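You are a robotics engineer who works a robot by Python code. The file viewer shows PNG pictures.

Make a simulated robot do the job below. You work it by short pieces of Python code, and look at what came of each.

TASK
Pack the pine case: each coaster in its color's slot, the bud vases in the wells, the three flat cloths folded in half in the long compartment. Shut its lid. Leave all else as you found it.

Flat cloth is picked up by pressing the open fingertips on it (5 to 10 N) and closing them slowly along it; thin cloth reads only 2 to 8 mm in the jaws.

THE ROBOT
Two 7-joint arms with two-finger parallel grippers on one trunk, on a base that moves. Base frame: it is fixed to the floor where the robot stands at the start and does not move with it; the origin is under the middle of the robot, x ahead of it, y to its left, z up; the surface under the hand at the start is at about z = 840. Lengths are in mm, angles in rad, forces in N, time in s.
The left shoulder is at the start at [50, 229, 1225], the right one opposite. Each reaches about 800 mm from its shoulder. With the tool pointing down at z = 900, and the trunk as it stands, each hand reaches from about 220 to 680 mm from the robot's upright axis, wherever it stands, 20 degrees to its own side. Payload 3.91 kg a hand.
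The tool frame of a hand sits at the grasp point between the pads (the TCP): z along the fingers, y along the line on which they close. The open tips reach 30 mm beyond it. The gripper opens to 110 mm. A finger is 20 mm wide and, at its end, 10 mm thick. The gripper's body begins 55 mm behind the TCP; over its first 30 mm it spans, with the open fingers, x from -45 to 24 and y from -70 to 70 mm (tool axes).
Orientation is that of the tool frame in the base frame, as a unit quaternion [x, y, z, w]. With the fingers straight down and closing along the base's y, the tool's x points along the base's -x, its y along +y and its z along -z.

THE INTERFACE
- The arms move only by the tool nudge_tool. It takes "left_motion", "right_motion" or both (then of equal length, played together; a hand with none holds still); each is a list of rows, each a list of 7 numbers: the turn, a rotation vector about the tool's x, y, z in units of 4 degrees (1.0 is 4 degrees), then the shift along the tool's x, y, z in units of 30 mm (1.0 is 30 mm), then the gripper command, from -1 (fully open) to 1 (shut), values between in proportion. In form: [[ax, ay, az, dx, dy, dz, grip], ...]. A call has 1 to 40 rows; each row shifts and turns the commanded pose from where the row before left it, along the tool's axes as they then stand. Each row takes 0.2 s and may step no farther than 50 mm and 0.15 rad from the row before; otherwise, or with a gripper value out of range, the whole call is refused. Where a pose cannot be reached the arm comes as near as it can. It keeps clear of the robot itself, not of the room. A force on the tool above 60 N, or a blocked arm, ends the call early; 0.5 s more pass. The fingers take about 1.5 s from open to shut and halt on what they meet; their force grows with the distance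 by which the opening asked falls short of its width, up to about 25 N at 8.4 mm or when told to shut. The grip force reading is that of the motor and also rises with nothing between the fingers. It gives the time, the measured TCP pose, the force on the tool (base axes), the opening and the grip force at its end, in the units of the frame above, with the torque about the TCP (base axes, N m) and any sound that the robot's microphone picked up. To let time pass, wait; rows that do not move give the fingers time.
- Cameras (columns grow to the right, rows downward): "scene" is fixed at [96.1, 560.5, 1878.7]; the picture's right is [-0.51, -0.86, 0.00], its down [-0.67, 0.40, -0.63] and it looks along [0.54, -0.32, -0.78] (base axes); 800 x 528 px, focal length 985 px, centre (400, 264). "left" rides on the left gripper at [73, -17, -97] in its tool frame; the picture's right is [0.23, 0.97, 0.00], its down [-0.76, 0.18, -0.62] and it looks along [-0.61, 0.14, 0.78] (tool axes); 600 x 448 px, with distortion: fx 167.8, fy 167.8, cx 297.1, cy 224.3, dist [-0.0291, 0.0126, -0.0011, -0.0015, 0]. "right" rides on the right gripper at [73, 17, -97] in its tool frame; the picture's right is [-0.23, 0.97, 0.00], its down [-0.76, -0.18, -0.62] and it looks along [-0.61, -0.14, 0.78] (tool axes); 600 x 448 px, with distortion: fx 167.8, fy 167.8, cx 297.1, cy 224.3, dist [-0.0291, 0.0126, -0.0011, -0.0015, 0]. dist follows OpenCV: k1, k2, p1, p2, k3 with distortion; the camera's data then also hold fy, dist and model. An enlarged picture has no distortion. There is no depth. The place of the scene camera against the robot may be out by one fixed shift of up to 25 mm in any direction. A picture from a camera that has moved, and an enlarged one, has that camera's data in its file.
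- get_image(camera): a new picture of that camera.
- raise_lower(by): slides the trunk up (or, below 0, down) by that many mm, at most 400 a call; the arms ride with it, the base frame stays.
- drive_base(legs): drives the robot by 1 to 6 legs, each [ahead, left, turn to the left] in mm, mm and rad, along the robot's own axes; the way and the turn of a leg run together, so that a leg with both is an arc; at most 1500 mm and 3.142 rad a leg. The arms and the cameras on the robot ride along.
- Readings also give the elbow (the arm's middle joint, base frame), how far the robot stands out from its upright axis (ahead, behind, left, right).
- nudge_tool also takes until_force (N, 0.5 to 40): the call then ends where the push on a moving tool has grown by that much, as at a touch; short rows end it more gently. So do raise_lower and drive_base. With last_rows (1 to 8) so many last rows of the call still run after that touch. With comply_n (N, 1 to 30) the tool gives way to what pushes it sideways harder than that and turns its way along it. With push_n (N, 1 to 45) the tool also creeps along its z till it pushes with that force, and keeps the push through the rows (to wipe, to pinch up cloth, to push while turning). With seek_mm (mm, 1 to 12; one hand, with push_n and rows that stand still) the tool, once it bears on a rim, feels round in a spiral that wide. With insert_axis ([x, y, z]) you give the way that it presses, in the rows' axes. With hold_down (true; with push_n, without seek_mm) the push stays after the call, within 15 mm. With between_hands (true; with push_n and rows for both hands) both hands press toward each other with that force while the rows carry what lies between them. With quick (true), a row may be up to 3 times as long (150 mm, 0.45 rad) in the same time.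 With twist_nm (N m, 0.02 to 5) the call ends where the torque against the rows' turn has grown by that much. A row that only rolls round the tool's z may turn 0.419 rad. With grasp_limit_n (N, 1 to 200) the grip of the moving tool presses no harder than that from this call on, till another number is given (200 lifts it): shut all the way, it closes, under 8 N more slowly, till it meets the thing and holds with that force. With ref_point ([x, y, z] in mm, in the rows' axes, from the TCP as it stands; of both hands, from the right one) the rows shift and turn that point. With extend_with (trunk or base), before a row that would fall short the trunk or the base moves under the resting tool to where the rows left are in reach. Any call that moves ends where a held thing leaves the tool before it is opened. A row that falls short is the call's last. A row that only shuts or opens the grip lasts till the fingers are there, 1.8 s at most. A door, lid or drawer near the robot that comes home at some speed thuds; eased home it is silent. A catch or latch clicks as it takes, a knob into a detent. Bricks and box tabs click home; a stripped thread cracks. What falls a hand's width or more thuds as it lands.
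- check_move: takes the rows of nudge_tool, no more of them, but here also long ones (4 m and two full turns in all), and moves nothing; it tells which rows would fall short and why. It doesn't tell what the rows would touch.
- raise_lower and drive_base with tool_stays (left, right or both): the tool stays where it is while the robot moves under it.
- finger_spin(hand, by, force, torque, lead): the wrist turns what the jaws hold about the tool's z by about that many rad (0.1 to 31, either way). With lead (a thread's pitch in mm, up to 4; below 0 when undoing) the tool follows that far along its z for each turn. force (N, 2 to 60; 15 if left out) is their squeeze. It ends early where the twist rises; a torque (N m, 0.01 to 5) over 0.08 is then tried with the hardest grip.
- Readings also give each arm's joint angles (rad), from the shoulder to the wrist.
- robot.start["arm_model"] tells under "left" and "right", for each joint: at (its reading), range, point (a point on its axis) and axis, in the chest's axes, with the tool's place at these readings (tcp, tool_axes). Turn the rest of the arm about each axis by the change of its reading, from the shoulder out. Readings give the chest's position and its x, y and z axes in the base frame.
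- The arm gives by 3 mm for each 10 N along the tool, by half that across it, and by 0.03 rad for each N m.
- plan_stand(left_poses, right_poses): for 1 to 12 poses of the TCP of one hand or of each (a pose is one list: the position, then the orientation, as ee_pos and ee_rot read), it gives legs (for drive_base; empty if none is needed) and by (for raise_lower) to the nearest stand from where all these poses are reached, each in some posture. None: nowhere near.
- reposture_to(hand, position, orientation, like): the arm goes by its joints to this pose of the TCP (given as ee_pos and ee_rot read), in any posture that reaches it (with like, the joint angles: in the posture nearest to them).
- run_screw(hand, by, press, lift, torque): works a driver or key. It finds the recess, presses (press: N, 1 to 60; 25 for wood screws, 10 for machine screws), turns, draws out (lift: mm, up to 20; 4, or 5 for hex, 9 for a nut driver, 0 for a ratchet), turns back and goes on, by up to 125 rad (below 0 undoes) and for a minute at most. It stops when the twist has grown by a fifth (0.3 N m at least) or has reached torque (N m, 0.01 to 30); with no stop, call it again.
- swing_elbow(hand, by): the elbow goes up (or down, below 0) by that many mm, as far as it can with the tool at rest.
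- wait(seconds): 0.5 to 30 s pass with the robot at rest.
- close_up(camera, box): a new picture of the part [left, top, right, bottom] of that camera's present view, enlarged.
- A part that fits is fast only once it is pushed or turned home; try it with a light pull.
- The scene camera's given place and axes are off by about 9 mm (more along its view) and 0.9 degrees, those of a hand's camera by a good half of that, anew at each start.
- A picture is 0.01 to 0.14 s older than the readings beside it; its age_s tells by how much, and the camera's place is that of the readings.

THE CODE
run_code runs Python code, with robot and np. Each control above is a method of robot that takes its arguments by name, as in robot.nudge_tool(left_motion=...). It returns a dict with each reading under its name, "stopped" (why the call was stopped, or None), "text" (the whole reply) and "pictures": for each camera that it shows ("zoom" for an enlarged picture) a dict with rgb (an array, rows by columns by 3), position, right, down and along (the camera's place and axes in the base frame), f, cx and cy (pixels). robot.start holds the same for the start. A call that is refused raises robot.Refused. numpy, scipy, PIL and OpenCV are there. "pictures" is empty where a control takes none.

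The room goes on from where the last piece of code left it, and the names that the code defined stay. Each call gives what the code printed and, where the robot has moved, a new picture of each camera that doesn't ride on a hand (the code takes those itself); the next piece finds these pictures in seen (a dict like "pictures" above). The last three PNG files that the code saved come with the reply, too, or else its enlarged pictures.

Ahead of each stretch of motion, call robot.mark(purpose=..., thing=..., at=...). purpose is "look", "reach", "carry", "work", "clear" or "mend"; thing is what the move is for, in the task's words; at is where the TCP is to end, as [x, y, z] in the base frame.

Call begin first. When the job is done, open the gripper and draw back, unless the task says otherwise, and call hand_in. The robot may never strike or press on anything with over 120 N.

Request:
begin()

```text
The code runs in /workdir/runs/start0.
time_s: 0.0
left_ee_pos: [430.5, 399.5, 1024.9]
left_ee_rot: [-0.001, 1.0, 0.003, -0.002]
left_wrist_force: [0.0, 0.0, 0.0]
left_torque: [0.0, 0.0, 0.0]
left_opening: 110.2
left_grasp_force: 0.1
left_joint angles: [0.913, 1.197, -0.785, 1.772, 1.374, -1.777, 0.464]
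left_elbow: [158.9, 512.9, 1159.0]
right_ee_pos: [403.8, -87.1, 1067.5]
right_ee_rot: [-0.003, 1.0, -0.002, -0.001]
right_wrist_force: [0.0, 0.0, 0.0]
right_torque: [0.0, 0.0, 0.0]
right_opening: 110.2
right_grasp_force: 0.1
right_joint angles: [2.384, 0.234, -2.435, 1.918, 2.311, -0.895, 1.04]
right_elbow: [270.1, -288.0, 1435.9]
trunk travel left (down, up): [-445.0, 58.0]
robot x, y, heading: [0.3, 0.2, 0.002]
stands out: [480.0, 300.0, 580.0, 350.0]
chest position: [0.0, 0.0, 1224.9]
chest axes: [[1.0, 0.0, 0.0], [0.0, 1.0, 0.0], [0.0, 0.0, 1.0]]
at 0 s; pictures: scene
```

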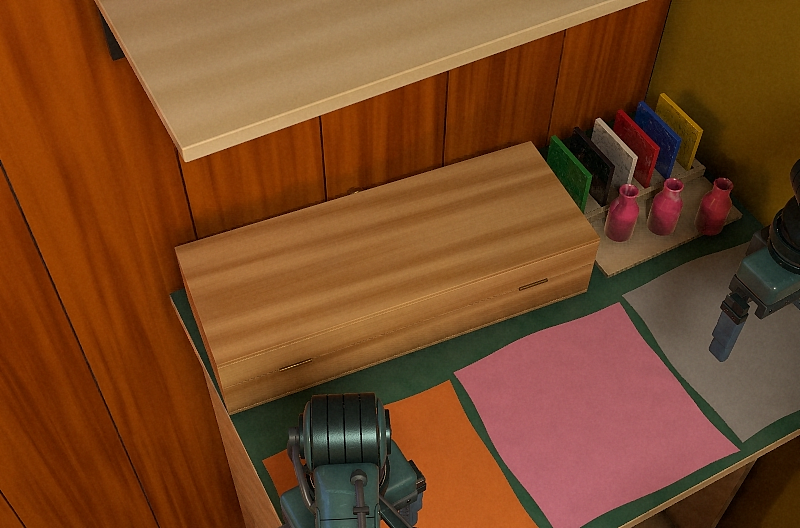

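```python
import json
from PIL import Image
print(robot.start.keys())
for k,v in robot.start.items():
    if k not in('pictures','text'): print(k,v)
def save(p,name):
    Image.fromarray(p['rgb']).save(name)
P={}
for c in ['scene','left','right']:
    r=robot.get_image(camera=c)
    p=r['pictures'][c]; P[c]=p
    print(c,{k:v for k,v in p.items() if k!='rgb'})
    Image.fromarray(p['rgb']).resize((p['rgb'].shape[1]*2,p['rgb'].shape[0]*2),Image.LANCZOS).save(c+'.png')
```

```text
dict_keys(['stopped', 'text', 'time_s', 'left_ee_pos', 'left_ee_rot', 'left_wrist_force', 'left_torque', 'left_opening', 'left_grasp_force', 'left_joint angles', 'left_elbow', 'right_ee_pos', 'right_ee_rot', 'right_wrist_force', 'right_torque', 'right_opening', 'right_grasp_force', 'right_joint angles', 'right_elbow', 'trunk travel left (down, up)', 'robot x, y, heading', 'stands out', 'chest position', 'chest axes', 'pictures', 'arm_model'])
stopped None
time_s 0.0
left_ee_pos [430.5, 399.5, 1024.9]
left_ee_rot [-0.001, 1.0, 0.003, -0.002]
left_wrist_force [0.0, 0.0, 0.0]
left_torque [0.0, 0.0, 0.0]
left_opening 110.2
left_grasp_force 0.1
left_joint angles [0.913, 1.197, -0.785, 1.772, 1.374, -1.777, 0.464]
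left_elbow [158.9, 512.9, 1159.0]
right_ee_pos [403.8, -87.1, 1067.5]
right_ee_rot [-0.003, 1.0, -0.002, -0.001]
right_wrist_force [0.0, 0.0, 0.0]
right_torque [0.0, 0.0, 0.0]
right_opening 110.2
right_grasp_force 0.1
right_joint angles [2.384, 0.234, -2.435, 1.918, 2.311, -0.895, 1.04]
right_elbow [270.1, -288.0, 1435.9]
trunk travel left (down, up) [-445.0, 58.0]
robot x, y, heading [0.3, 0.2, 0.002]
stands out [480.0, 300.0, 580.0, 350.0]
chest position [0.0, 0.0, 1224.9]
chest axes [[1.0, 0.0, 0.0], [0.0, 1.0, 0.0], [0.0, 0.0, 1.0]]
arm_model {'left': {'at': [0.91246, 1.1973, -0.78522, 1.77081, 1.3734, -1.77605, 0.46356], 'range': [[-1.15192, 2.96706], [-0.40143, 2.56563], [-2.56563, 2.56563], [0.03491, 2.51327], [-2.86234, 2.86234], [-2.00713, 2.00713], [-3.00197, 3.00197]], 'point': [[50.0, 164.6, 0.0], [50.0, 229.0, 0.0], [76.8, 315.6, -20.8], [158.5, 512.5, -66.1], [252.2, 487.7, -50.8], [431.1, 398.4, -10.4], [430.9, 398.8, -65.4]], 'axis': [[0.0, -1.0, 0.0], [0.6118, 0.0, 0.791], [-0.2886, -0.9311, 0.2232], [0.0884, -0.258, -0.9621], [-0.877, 0.4377, -0.198], [-0.4457, -0.8952, -0.0047], [0.0032, -0.0068, 1.0]], 'slides': [False, False, False, False, False, False, False], 'tcp': [430.5, 399.7, -200.4], 'tool_axes': [[-1.0, -0.0017, 0.0031], [-0.0017, 1.0, 0.0068], [-0.0032, 0.0068, -1.0]]}, 'right': {'at': [2.38395, 0.23387, -2.43456, 1.91742, 2.30994, -0.89535, 1.03952], 'range': [[-1.15192, 2.96706], [-0.40143, 2.56563], [-2.56563, 2.56563], [0.03491, 2.51327], [-2.86234, 2.86234], [-2.00713, 2.00713], [-3.00197, 3.00197]], 'point': [[50.0, -164.6, 0.0], [50.0, -229.0, 0.0], [112.2, -250.5, 65.7], [270.3, -288.2, 210.8], [324.8, -223.6, 161.0], [404.3, -86.3, 32.7], [404.2, -86.6, -22.3]], 'axis': [[0.0, -1.0, 0.0], [0.7265, 0.0, -0.6872], [0.6685, -0.2317, 0.7067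], [-0.3509, 0.7396, 0.5744], [0.3896, 0.6731, -0.6286], [0.8657, -0.5006, 0.0005], [-0.0017, -0.004, -1.0]], 'slides': [False, False, False, False, False, False, False], 'tcp': [403.9, -87.1, -157.3], 'tool_axes': [[-1.0, -0.007, 0.0018], [-0.007, 1.0, -0.004], [-0.0017, -0.004, -1.0]]}}
scene {'position': array([  96.1,  560.5, 1878.7]), 'right': array([-0.5083, -0.8612,  0.    ]), 'down': array([-0.6692,  0.395 , -0.6294]), 'along': array([ 0.542 , -0.3199, -0.7771]), 'f': 985.3, 'cx': 400.0, 'cy': 264.0, 'age_s': 0.057}
left {'position': array([ 358.2,  381.8, 1122. ]), 'right': array([-0.2296,  0.9732,  0.0063]), 'down': array([0.7632, 0.176 , 0.6218]), 'along': array([ 0.6041,  0.1475, -0.7832]), 'f': 167.8, 'cx': 297.1, 'cy': 224.3, 'fy': 167.8, 'dist': array([-0.0291,  0.0126, -0.0011, -0.0015,  0.    ]), 'model': 'radial', 'age_s': 0.03}
right {'position': array([ 331.2,  -70.3, 1164.9]), 'right': array([ 0.2196,  0.9756, -0.0053]), 'down': array([ 0.7641, -0.1686,  0.6227]), 'along': array([ 0.6065, -0.1407, -0.7825]), 'f': 167.8, 'cx': 297.1, 'cy': 224.3, 'fy': 167.8, 'dist': array([-0.0291,  0.0126, -0.0011, -0.0015,  0.    ]), 'model': 'radial', 'age_s': 0.037}
at 0 s; pictures: scene.png, left.png, right.png
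```

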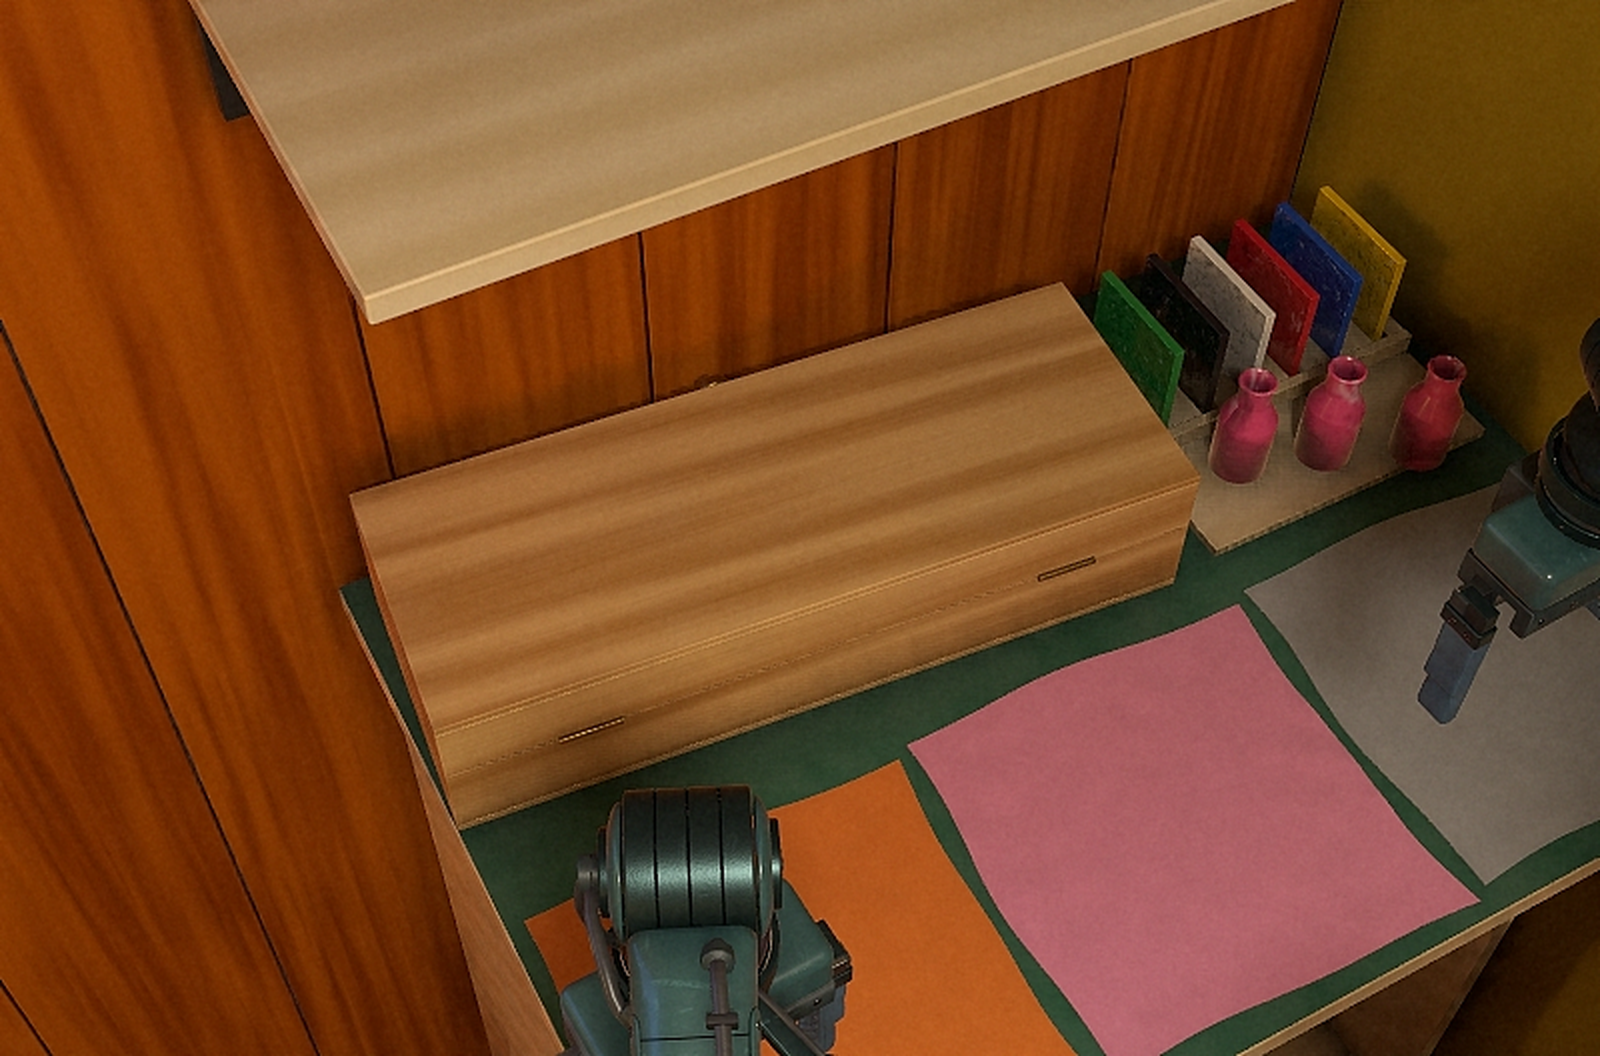

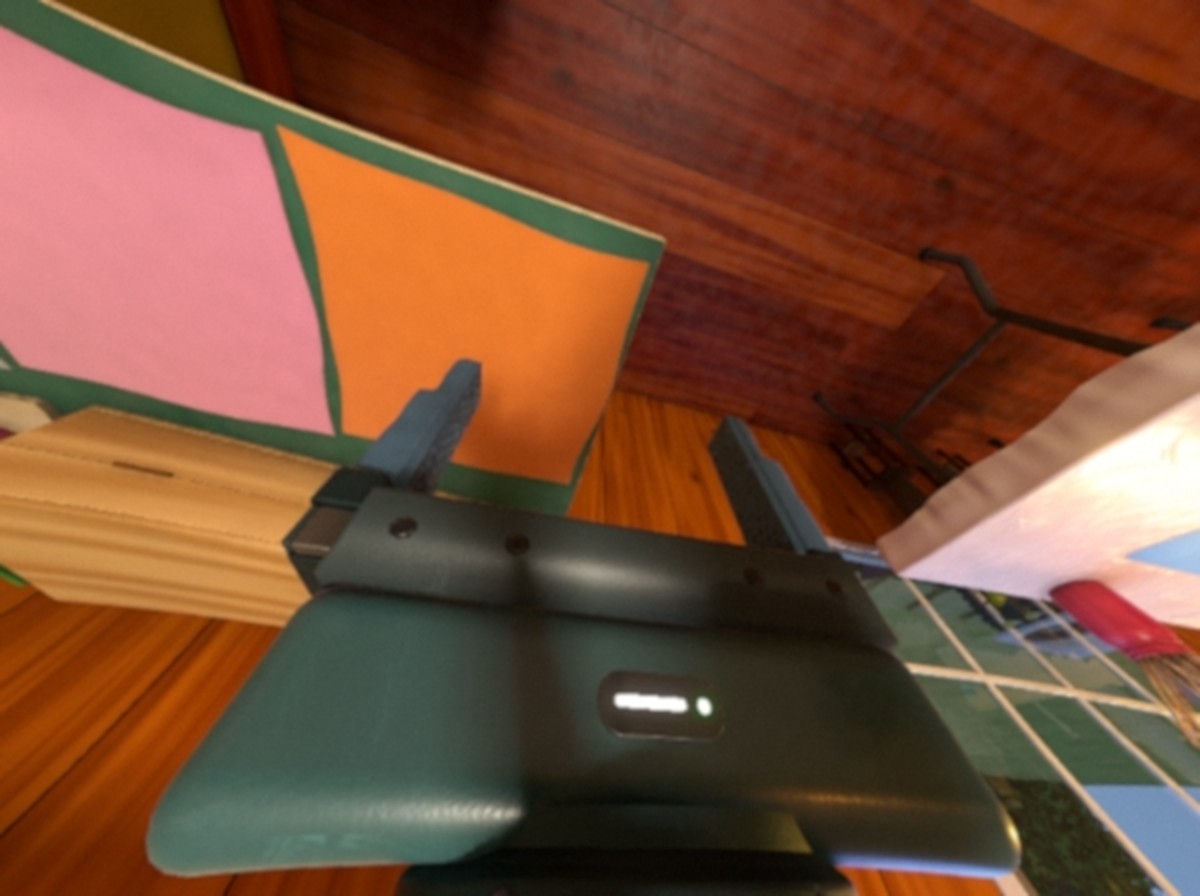

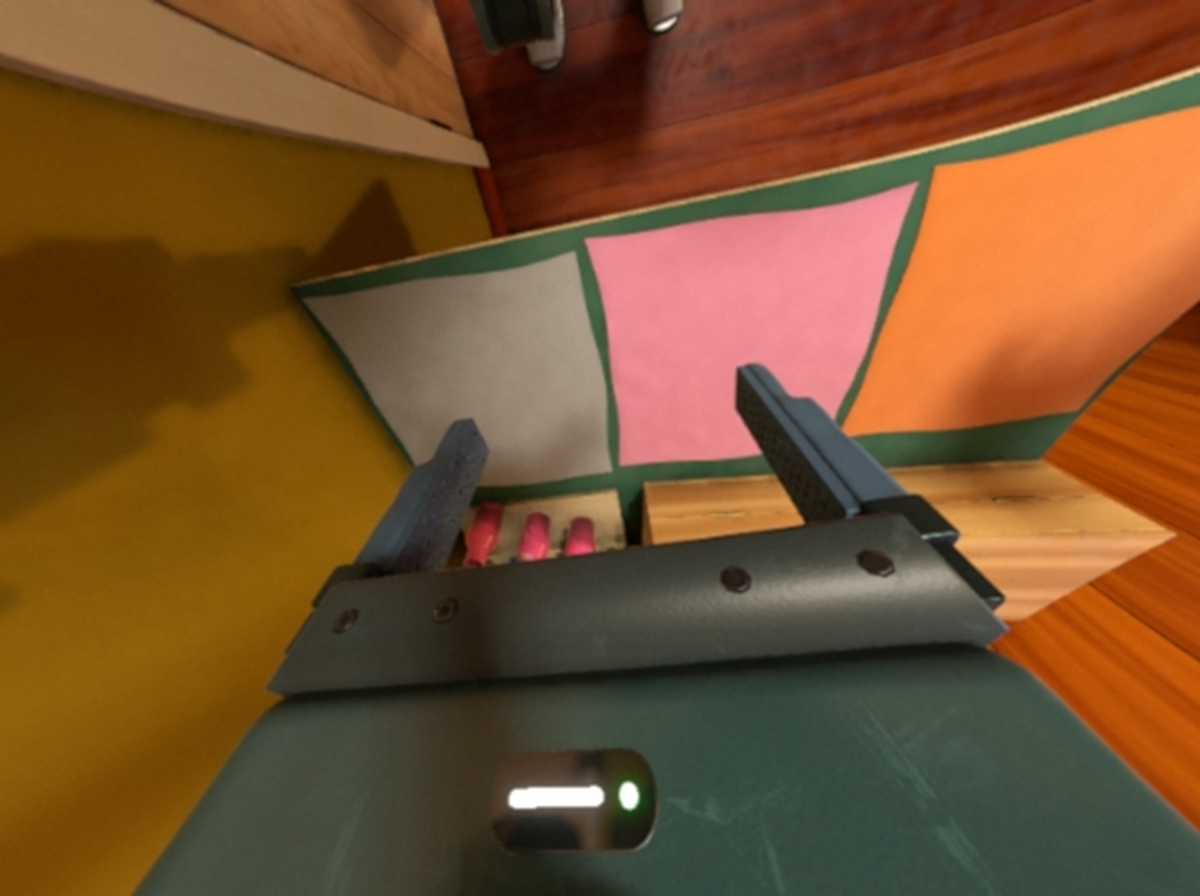

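```python
import cv2
from scipy.spatial.transform import Rotation as R
def zoom(cam,box,name):
    r=robot.close_up(camera=cam,box=box)
    p=r['pictures']['zoom']
    Image.fromarray(p['rgb']).save(name)
    print(name,p['rgb'].shape,{k:v for k,v in p.items() if k!='rgb'})
    return p
Z1=zoom('scene',[190,310,370,430],'z1.png')
Z2=zoom('scene',[470,210,650,330],'z2.png')
Z3=zoom('scene',[520,80,790,290],'z3.png')
```

```text
z1.png (528, 800, 3) {'position': array([  96.1,  560.5, 1878.7]), 'right': array([-0.5083, -0.8612,  0.    ]), 'down': array([-0.6692,  0.395 , -0.6294]), 'along': array([ 0.542 , -0.3199, -0.7771]), 'f': 4335.2, 'cx': 928.0, 'cy': -202.4, 'age_s': 0.057}
z2.png (528, 800, 3) {'position': array([  96.1,  560.5, 1878.7]), 'right': array([-0.5083, -0.8612,  0.    ]), 'down': array([-0.6692,  0.395 , -0.6294]), 'along': array([ 0.542 , -0.3199, -0.7771]), 'f': 4335.2, 'cx': -304.0, 'cy': 237.6, 'age_s': 0.057}
z3.png (528, 800, 3) {'position': array([  96.1,  560.5, 1878.7]), 'right': array([-0.5083, -0.8612,  0.    ]), 'down': array([-0.6692,  0.395 , -0.6294]), 'along': array([ 0.542 , -0.3199, -0.7771]), 'f': 2477.2, 'cx': -205.7, 'cy': 462.6, 'age_s': 0.057}
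at 0 s; pictures: z1.png, z2.png, z3.png
```

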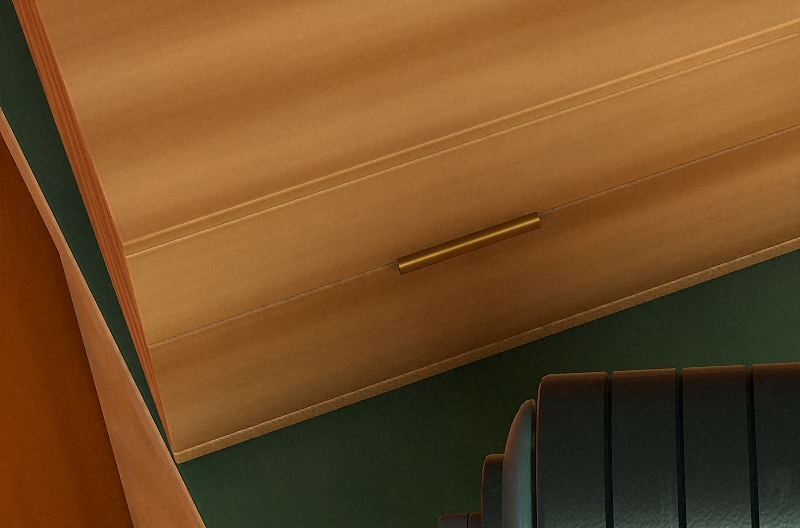

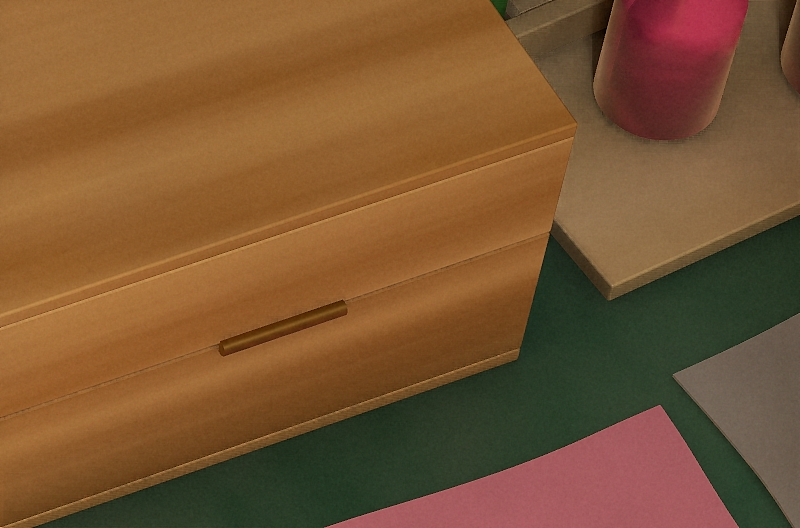

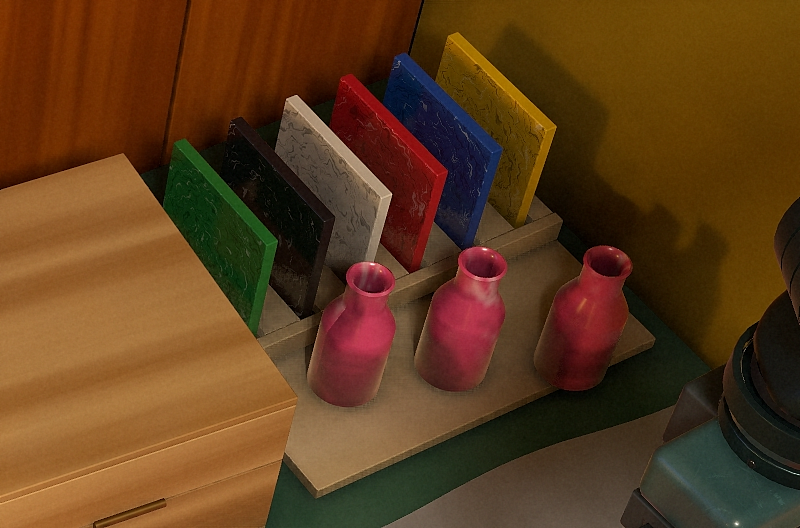

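```python
Z4=zoom('scene',[320,165,400,218],'z1.png')
Z5=zoom('right',[200,200,400,310],'z2.png')
Z6=zoom('right',[400,170,600,330],'z3.png')
def ray(p,u,v):
    if 'dist' in p and p['dist'] is not None:
        K=np.array([[p['f'],0,p['cx']],[0,p.get('fy',p['f']),p['cy']],[0,0,1]])
        xy=cv2.undistortPointsIter(np.array([[[u,v]]],float),K,np.array(p['dist'],float),None,None,(3,100,1e-9))[0,0]
    else: xy=np.array([(u-p['cx'])/p['f'],(v-p['cy'])/p['f']])
    d=np.array(p['along'])+xy[0]*np.array(p['right'])+xy[1]*np.array(p['down'])
    return np.array(p['position'],float),d/np.linalg.norm(d)
def onz(p,u,v,z):
    o,d=ray(p,u,v); return o+d*(z-o[2])/d[2]
def onplane(p,u,v,pt,n):
    o,d=ray(p,u,v); return o+d*(np.dot(np.array(pt)-o,n)/np.dot(d,n))
def proj(p,X):
    X=np.atleast_2d(np.array(X,float))-np.array(p['position'])
    c=np.stack([X@p['right'],X@p['down'],X@p['along']],1)
    x=c[:,0]/c[:,2];y=c[:,1]/c[:,2]
    if 'dist' in p and p['dist'] is not None:
        k1,k2,p1,p2,k3=p['dist'];r2=x*x+y*y;f=1+k1*r2+k2*r2**2+k3*r2**3
        x,y=x*f+2*p1*x*y+p2*(r2+2*x*x),y*f+p1*(r2+2*y*y)+2*p2*x*y
    return np.stack([x*p['f']+p['cx'],y*p.get('fy',p['f'])+p['cy']],1)
def tri(*obs):
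    A=np.zeros((3,3));b=np.zeros(3);rs=[]
    for p,u,v in obs:
        o,d=ray(p,u,v);M=np.eye(3)-np.outer(d,d);A+=M;b+=M@o;rs.append((o,M))
    X=np.linalg.solve(A,b)
    return X.round(1),[round(float(np.linalg.norm(M@(X-o))),1) for o,M in rs]
np.set_printoptions(suppress=True,precision=3,linewidth=160)
S,L,Rr=P['scene'],P['left'],P['right']
print('pink far right',tri((S,1241/2,604/2),(Rr,620/2,466/2),(L,22/2,366/2)))
print('pink near right',tri((S,1481/2,901/2),(Rr,585/2,239/2)))
print('pink far left',tri((S,907/2,745/2),(L,334/2,435/2)))
print('orange far right',tri((S,899/2,760/2),(L,342/2,433/2)))
print('orange far left',tri((S,526/2,920/2),(L,571/2,484/2),(Rr,1078/2,411/2)))
print('pink near left',tri((L,262/2,132/2),(Rr,918/2,182/2)))
print('orange near right',tri((L,277/2,125/2),(Rr,934/2,166/2)))
print('grey far left',tri((S,1245/2,592/2),(Rr,612/2,471/2)))
print('grey near left',tri((S,1486/2,885/2),(Rr,576/2,252/2)))
print('case bottom near left',tri((S,460/2,829/2),(Rr,1043/2,460/2)))
print('case bottom near right',tri((S,1175/2,582/2),(Rr,644/2,482/2),(L,97/2,406/2)))
print('case top near left',tri((S,435/2,730/2),(Rr,1175/2,535/2)))
for n,(u,v) in dict(pfr=(1241,604),pnr=(1481,901),pfl=(907,745),ofr=(899,760),ofl=(526,920),gfl=(1245,592),gnl=(1486,885),cbl=(460,829),cbr=(1175,582),tfl=(341,590)).items():
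    print(n,onz(S,u/2,v/2,840))
for n,(u,v) in dict(tnr=(292,288),gnr=(303,298),gnl=(576,252),pnr=(585,239),pnl=(918,182),onr=(934,166)).items():
    print(n,onz(Rr,u/2,v/2,840))
for n,(u,v) in dict(tnl=(665,240),onl=(649,263),onr=(277,125),pnl=(262,132)).items():
    print(n,onz(L,u/2,v/2,840))
```

```text
z1.png (528, 800, 3) {'position': array([  96.1,  560.5, 1878.7]), 'right': array([-0.5083, -0.8612,  0.    ]), 'down': array([-0.6692,  0.395 , -0.6294]), 'along': array([ 0.542 , -0.3199, -0.7771]), 'f': 9815.4, 'cx': 798.5, 'cy': 986.3, 'age_s': 0.057}
z2.png (447, 600, 3) {'position': array([ 331.2,  -70.3, 1164.9]), 'right': array([ 0.2196,  0.9756, -0.0053]), 'down': array([ 0.7641, -0.1686,  0.6227]), 'along': array([ 0.6065, -0.1407, -0.7825]), 'f': 495.8, 'cx': 290.2, 'cy': 130.6, 'age_s': 0.037}
z3.png (447, 600, 3) {'position': array([ 331.2,  -70.3, 1164.9]), 'right': array([ 0.2196,  0.9756, -0.0053]), 'down': array([ 0.7641, -0.1686,  0.6227]), 'along': array([ 0.6065, -0.1407, -0.7825]), 'f': 460.6, 'cx': -241.4, 'cy': 150.7, 'age_s': 0.037}
pink far right (array([ 624.3, -101. ,  822.8]), [6.1, 7.3, 8.7])
pink near right (array([374. , -86.6, 813. ]), [7.2, 7.2])
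pink far left (array([646. , 151. , 815.5]), [5.1, 5.1])
orange far right (array([637.8, 162.7, 818.5]), [4.8, 4.8])
orange far left (array([647.1, 421.3, 836.1]), [2.9, 7.2, 4.6])
pink near left (array([382.9, 175.1, 833.1]), [1.6, 1.6])
orange near right (array([376.4, 184.2, 831.5]), [0.8, 0.8])
grey far left (array([ 643.3, -114.9,  812.3]), [5.4, 5.4])
grey near left (array([381.8, -97.6, 811. ]), [6.5, 6.5])
case bottom near left (array([724.3, 428.2, 840.6]), [1.0, 1.0])
case bottom near right (array([662.3, -74.2, 821.4]), [5.3, 7.1, 8.7])
case top near left (array([724.6, 427.2, 951. ]), [2.5, 2.5])
pfr [617.72  -84.196 840.   ]
pnr [373.872 -68.522 840.   ]
pfl [636.931 163.917 840.   ]
ofr [630.189 174.085 840.   ]
ofl [648.148 420.541 840.   ]
gfl [624.191 -92.704 840.   ]
gnl [380.295 -78.415 840.   ]
cbl [723.531 428.495 840.   ]
cbr [654.365 -57.949 840.   ]
tfl [929.43  421.193 840.   ]
tnr [ 342.342 -355.673  840.   ]
gnr [ 351.83  -352.314  840.   ]
gnl [371.919 -96.887 840.   ]
pnr [364.345 -87.177 840.   ]
pnl [383.413 170.01  840.   ]
onr [376.056 177.769 840.   ]
tnl [376.592 440.78  840.   ]
onl [393.474 434.308 840.   ]
onr [375.024 190.118 840.   ]
pnl [380.669 180.281 840.   ]
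at 0 s; pictures: z1.png, z2.png, z3.png
```

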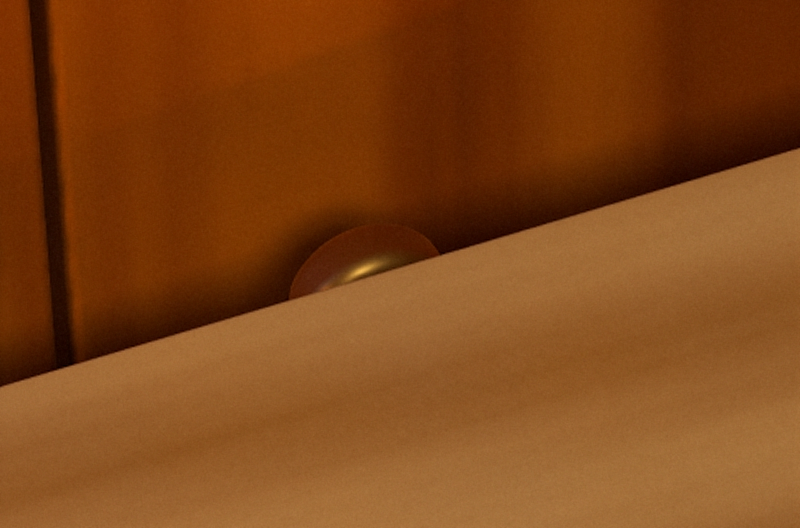

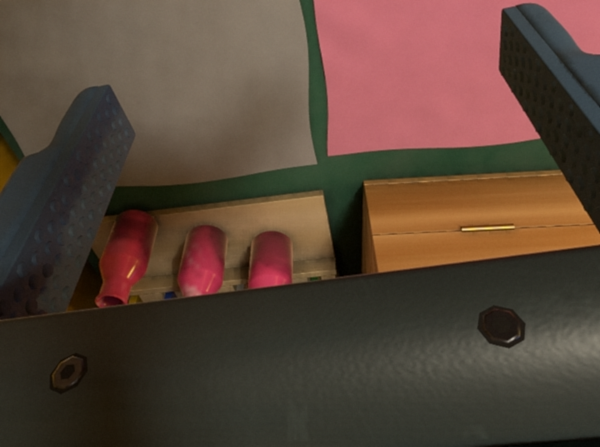

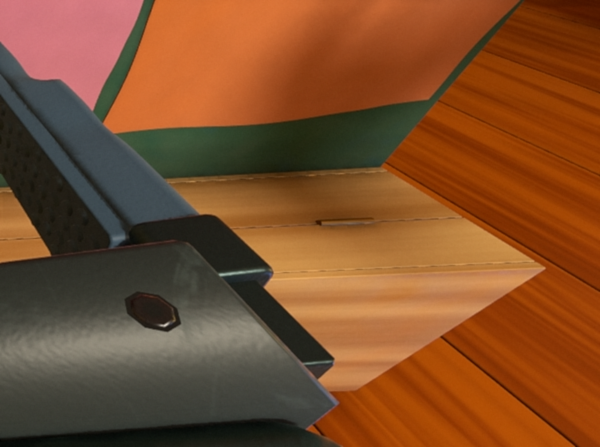

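```python
def mosaic(cam,box,zf=4,tile=None):
    # returns pinhole picture made from close-ups; box in the camera's own pixels
    l,t,r,b=box
    W,H=(800,528) if cam=='scene' else (600,448)
    tw,th=W/zf,H/zf
    tiles=[]
    nx=int(np.ceil((r-l)/(tw*0.85)));ny=int(np.ceil((b-t)/(th*0.85)))
    for cy_ in np.linspace(t+th/2,b-th/2,max(ny,1)):
        for cx_ in np.linspace(l+tw/2,r-tw/2,max(nx,1)):
            bb=[max(0,cx_-tw/2),max(0,cy_-th/2),min(W,cx_+tw/2),min(H,cy_+th/2)]
            tiles.append(robot.close_up(camera=cam,box=[int(round(x)) for x in bb])['pictures']['zoom'])
    f=(985.3 if cam=='scene' else 167.8)*zf
    x0=min(-p['cx']/p['f'] for p in tiles);x1=max((p['rgb'].shape[1]-p['cx'])/p['f'] for p in tiles)
    y0=min(-p['cy']/p['f'] for p in tiles);y1=max((p['rgb'].shape[0]-p['cy'])/p['f'] for p in tiles)
    w,h=int((x1-x0)*f),int((y1-y0)*f);cx,cy=-x0*f,-y0*f
    acc=np.zeros((h,w,3),np.float32);ws=np.zeros((h,w),np.float32)
    for p in tiles:
        s=f/p['f']
        M=np.array([[s,0,cx-s*p['cx']+0.5*s-0.5],[0,s,cy-s*p['cy']+0.5*s-0.5]])
        hh,ww=p['rgb'].shape[:2]
        wt=np.minimum.outer(np.minimum(np.arange(hh),np.arange(hh)[::-1]),np.minimum(np.arange(ww),np.arange(ww)[::-1])).astype(np.float32)+0.01
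        wv=cv2.warpAffine(wt,M,(w,h));acc+=cv2.warpAffine(p['rgb'].astype(np.float32),M,(w,h),borderMode=cv2.BORDER_REPLICATE)*wv[...,None];ws+=wv
    out=dict(tiles[0]);out.update(rgb=(acc/np.maximum(ws,1e-6)[...,None]).clip(0,255).astype(np.uint8),f=f,cx=cx,cy=cy)
    return out
from PIL import ImageDraw
def show(p,name,box=None,scale=1,grid=100,pts=None,gamma=1,lines=None):
    im=p['rgb']
    if gamma!=1: im=(255*(im/255.)**gamma).astype(np.uint8)
    im=Image.fromarray(im)
    if box is None: box=[0,0,im.width,im.height]
    box=[int(x) for x in box]
    im=im.crop(box);im=im.resize((int(im.width*scale),int(im.height*scale)),Image.LANCZOS)
    d=ImageDraw.Draw(im)
    if grid:
        for x in range(-(-box[0]//grid)*grid,box[2],grid):
            X=(x-box[0])*scale;d.line([X,0,X,8],fill=(255,255,255));d.text((X+2,8),str(x),fill=(255,255,255))
            for y in range(-(-box[1]//grid)*grid,box[3],grid):
                Y=(y-box[1])*scale;d.line([X-3,Y,X+3,Y],fill=(0,255,255));d.line([X,Y-3,X,Y+3],fill=(0,255,255))
        for y in range(-(-box[1]//grid)*grid,box[3],grid):
            Y=(y-box[1])*scale;d.line([0,Y,8,Y],fill=(255,255,255));d.text((10,Y-5),str(y),fill=(255,255,255))
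    if pts is not None:
        for u,v in proj(p,pts):
            X,Y=(u-box[0])*scale,(v-box[1])*scale;d.ellipse([X-3,Y-3,X+3,Y+3],outline=(0,255,0))
    if lines is not None:
        for ln in lines:
            q=proj(p,ln);d.line([((u-box[0])*scale,(v-box[1])*scale) for u,v in q],fill=(0,255,0))
    im.save(name)
import time;t0=time.time()
MS=mosaic('scene',[0,0,800,528],4);print(MS['rgb'].shape,MS['cx'],MS['cy'],time.time()-t0)
MR=mosaic('right',[120,20,600,330],3);print(MR['rgb'].shape,time.time()-t0)
ML=mosaic('left',[0,0,400,330],3);print(ML['rgb'].shape,time.time()-t0)
show(MR,'a.png');show(ML,'b.png');show(MS,'c.png',[2000,300,3200,1900],0.8,gamma=0.7)
```

```text
(2112, 3200, 3) 1600.0811976655668 1056.0535904592743 16.316641330718994
(945, 1447, 3) 20.02682638168335
(1003, 1202, 3) 23.675241708755493
at 0 s; pictures: a.png, b.png, c.png
```

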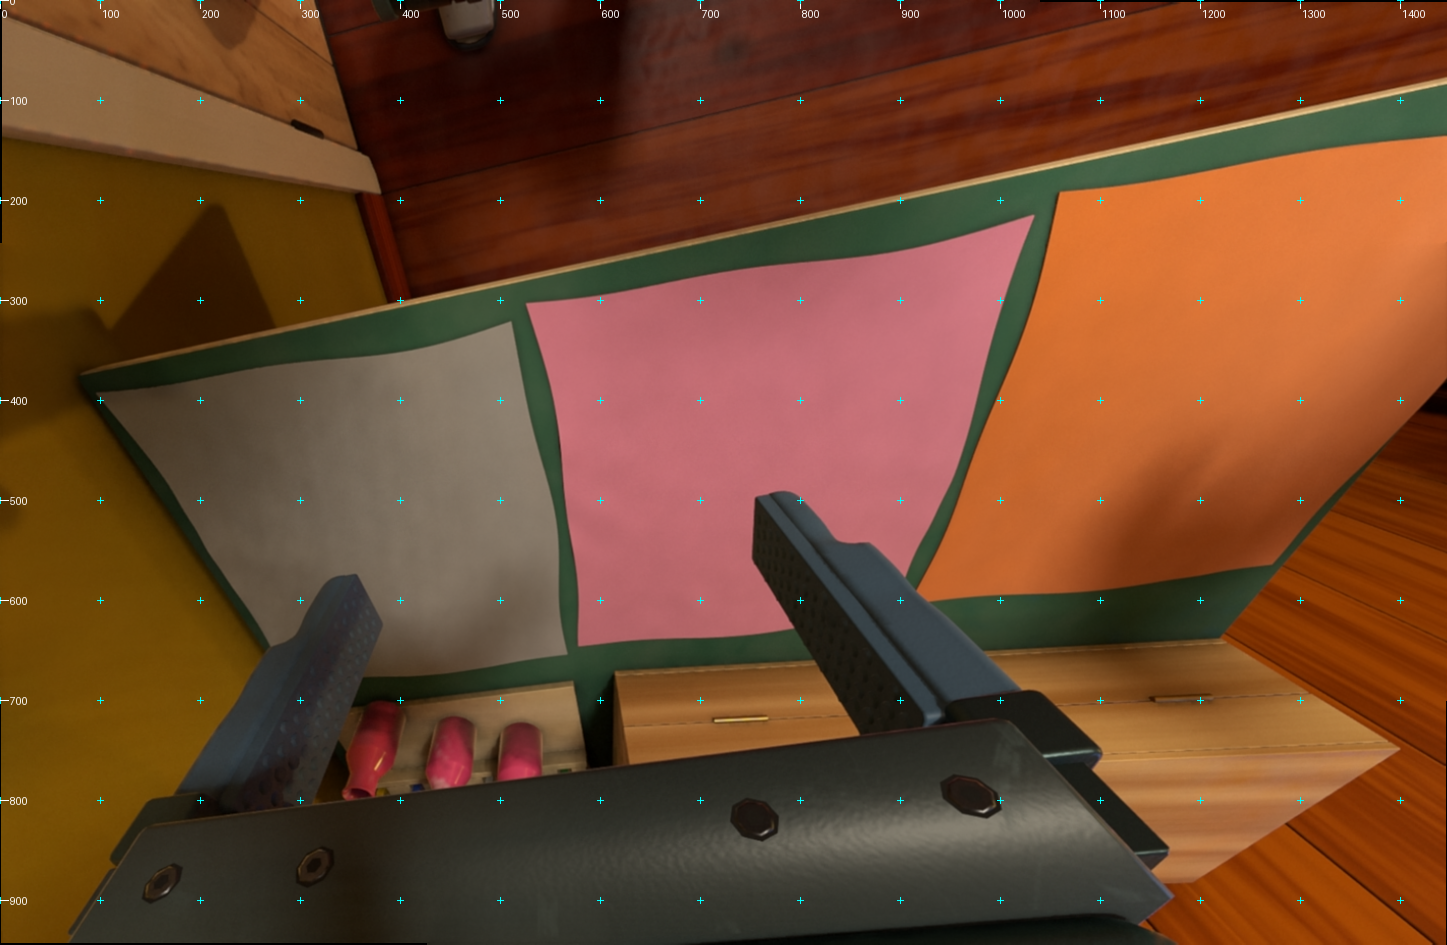

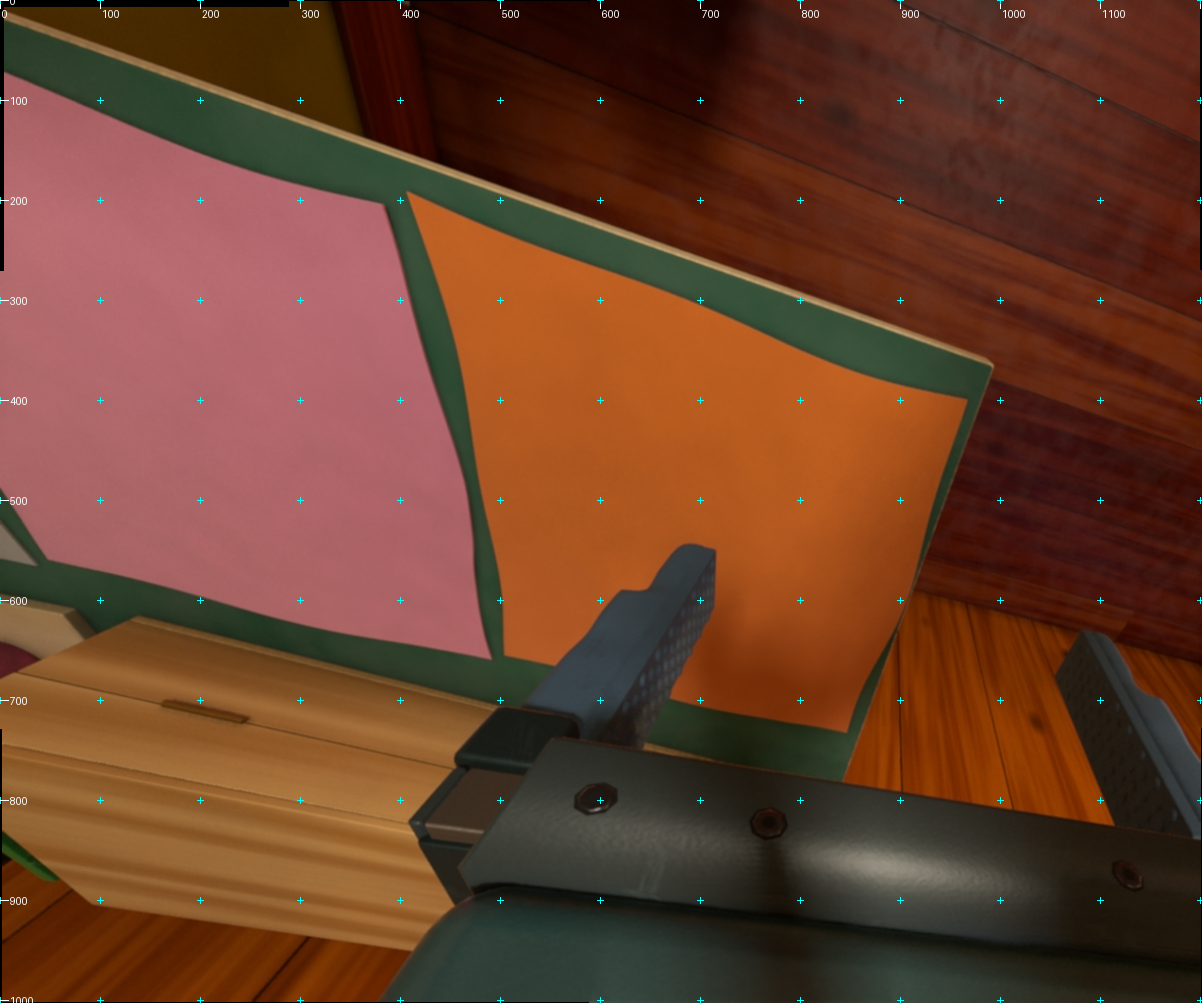

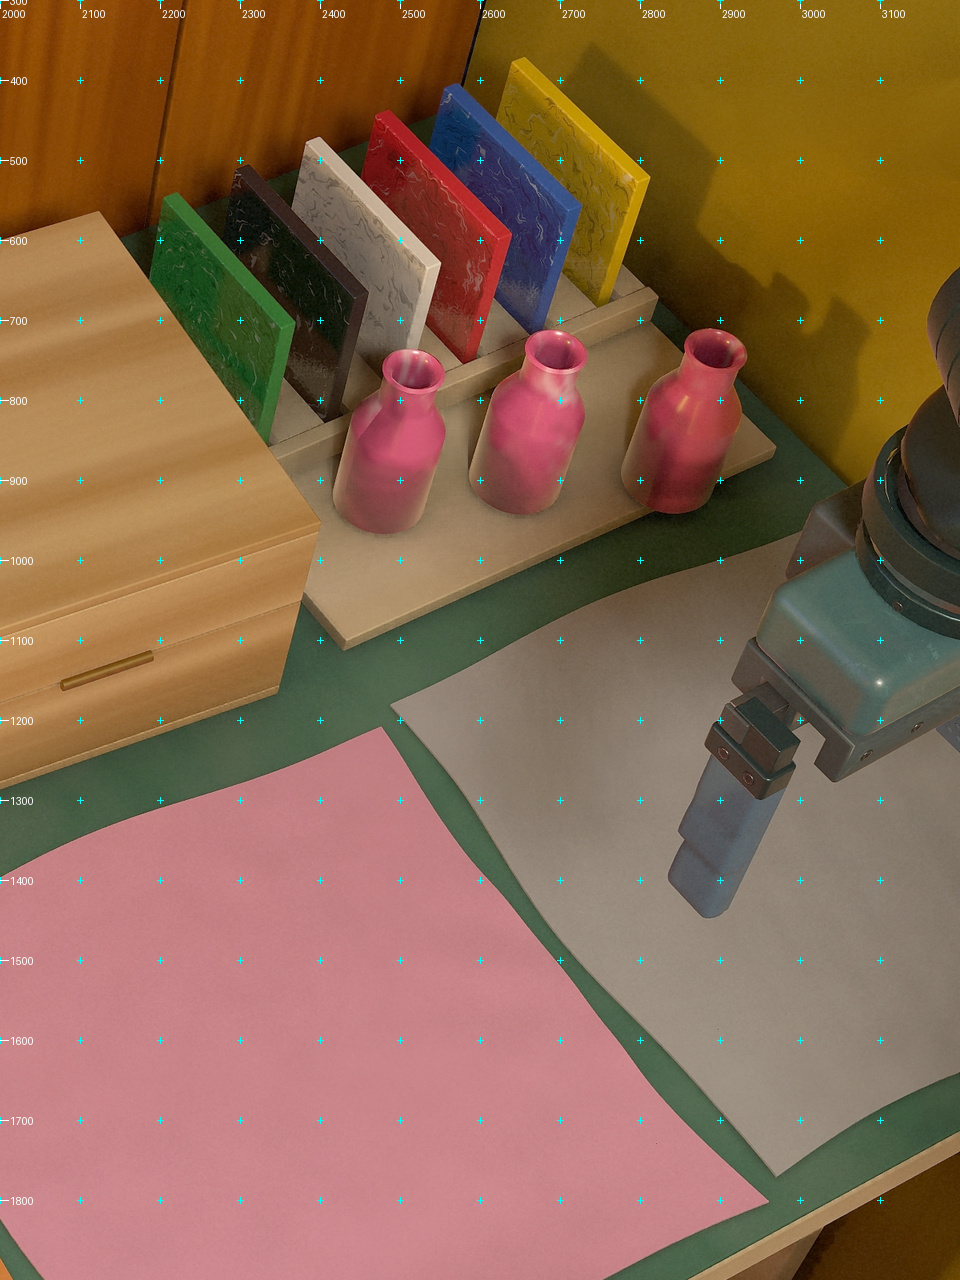

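```python
show(MS,'a.png',[600,900,2000,2112],1,gamma=0.7);show(MS,'b.png',[300,0,2700,1100],0.6,gamma=0.7)
MR2=mosaic('right',[0,0,600,120],3);show(MR2,'c.png',gamma=0.7,scale=0.8)
```

```text
at 0 s; pictures: a.png, b.png, c.png
```

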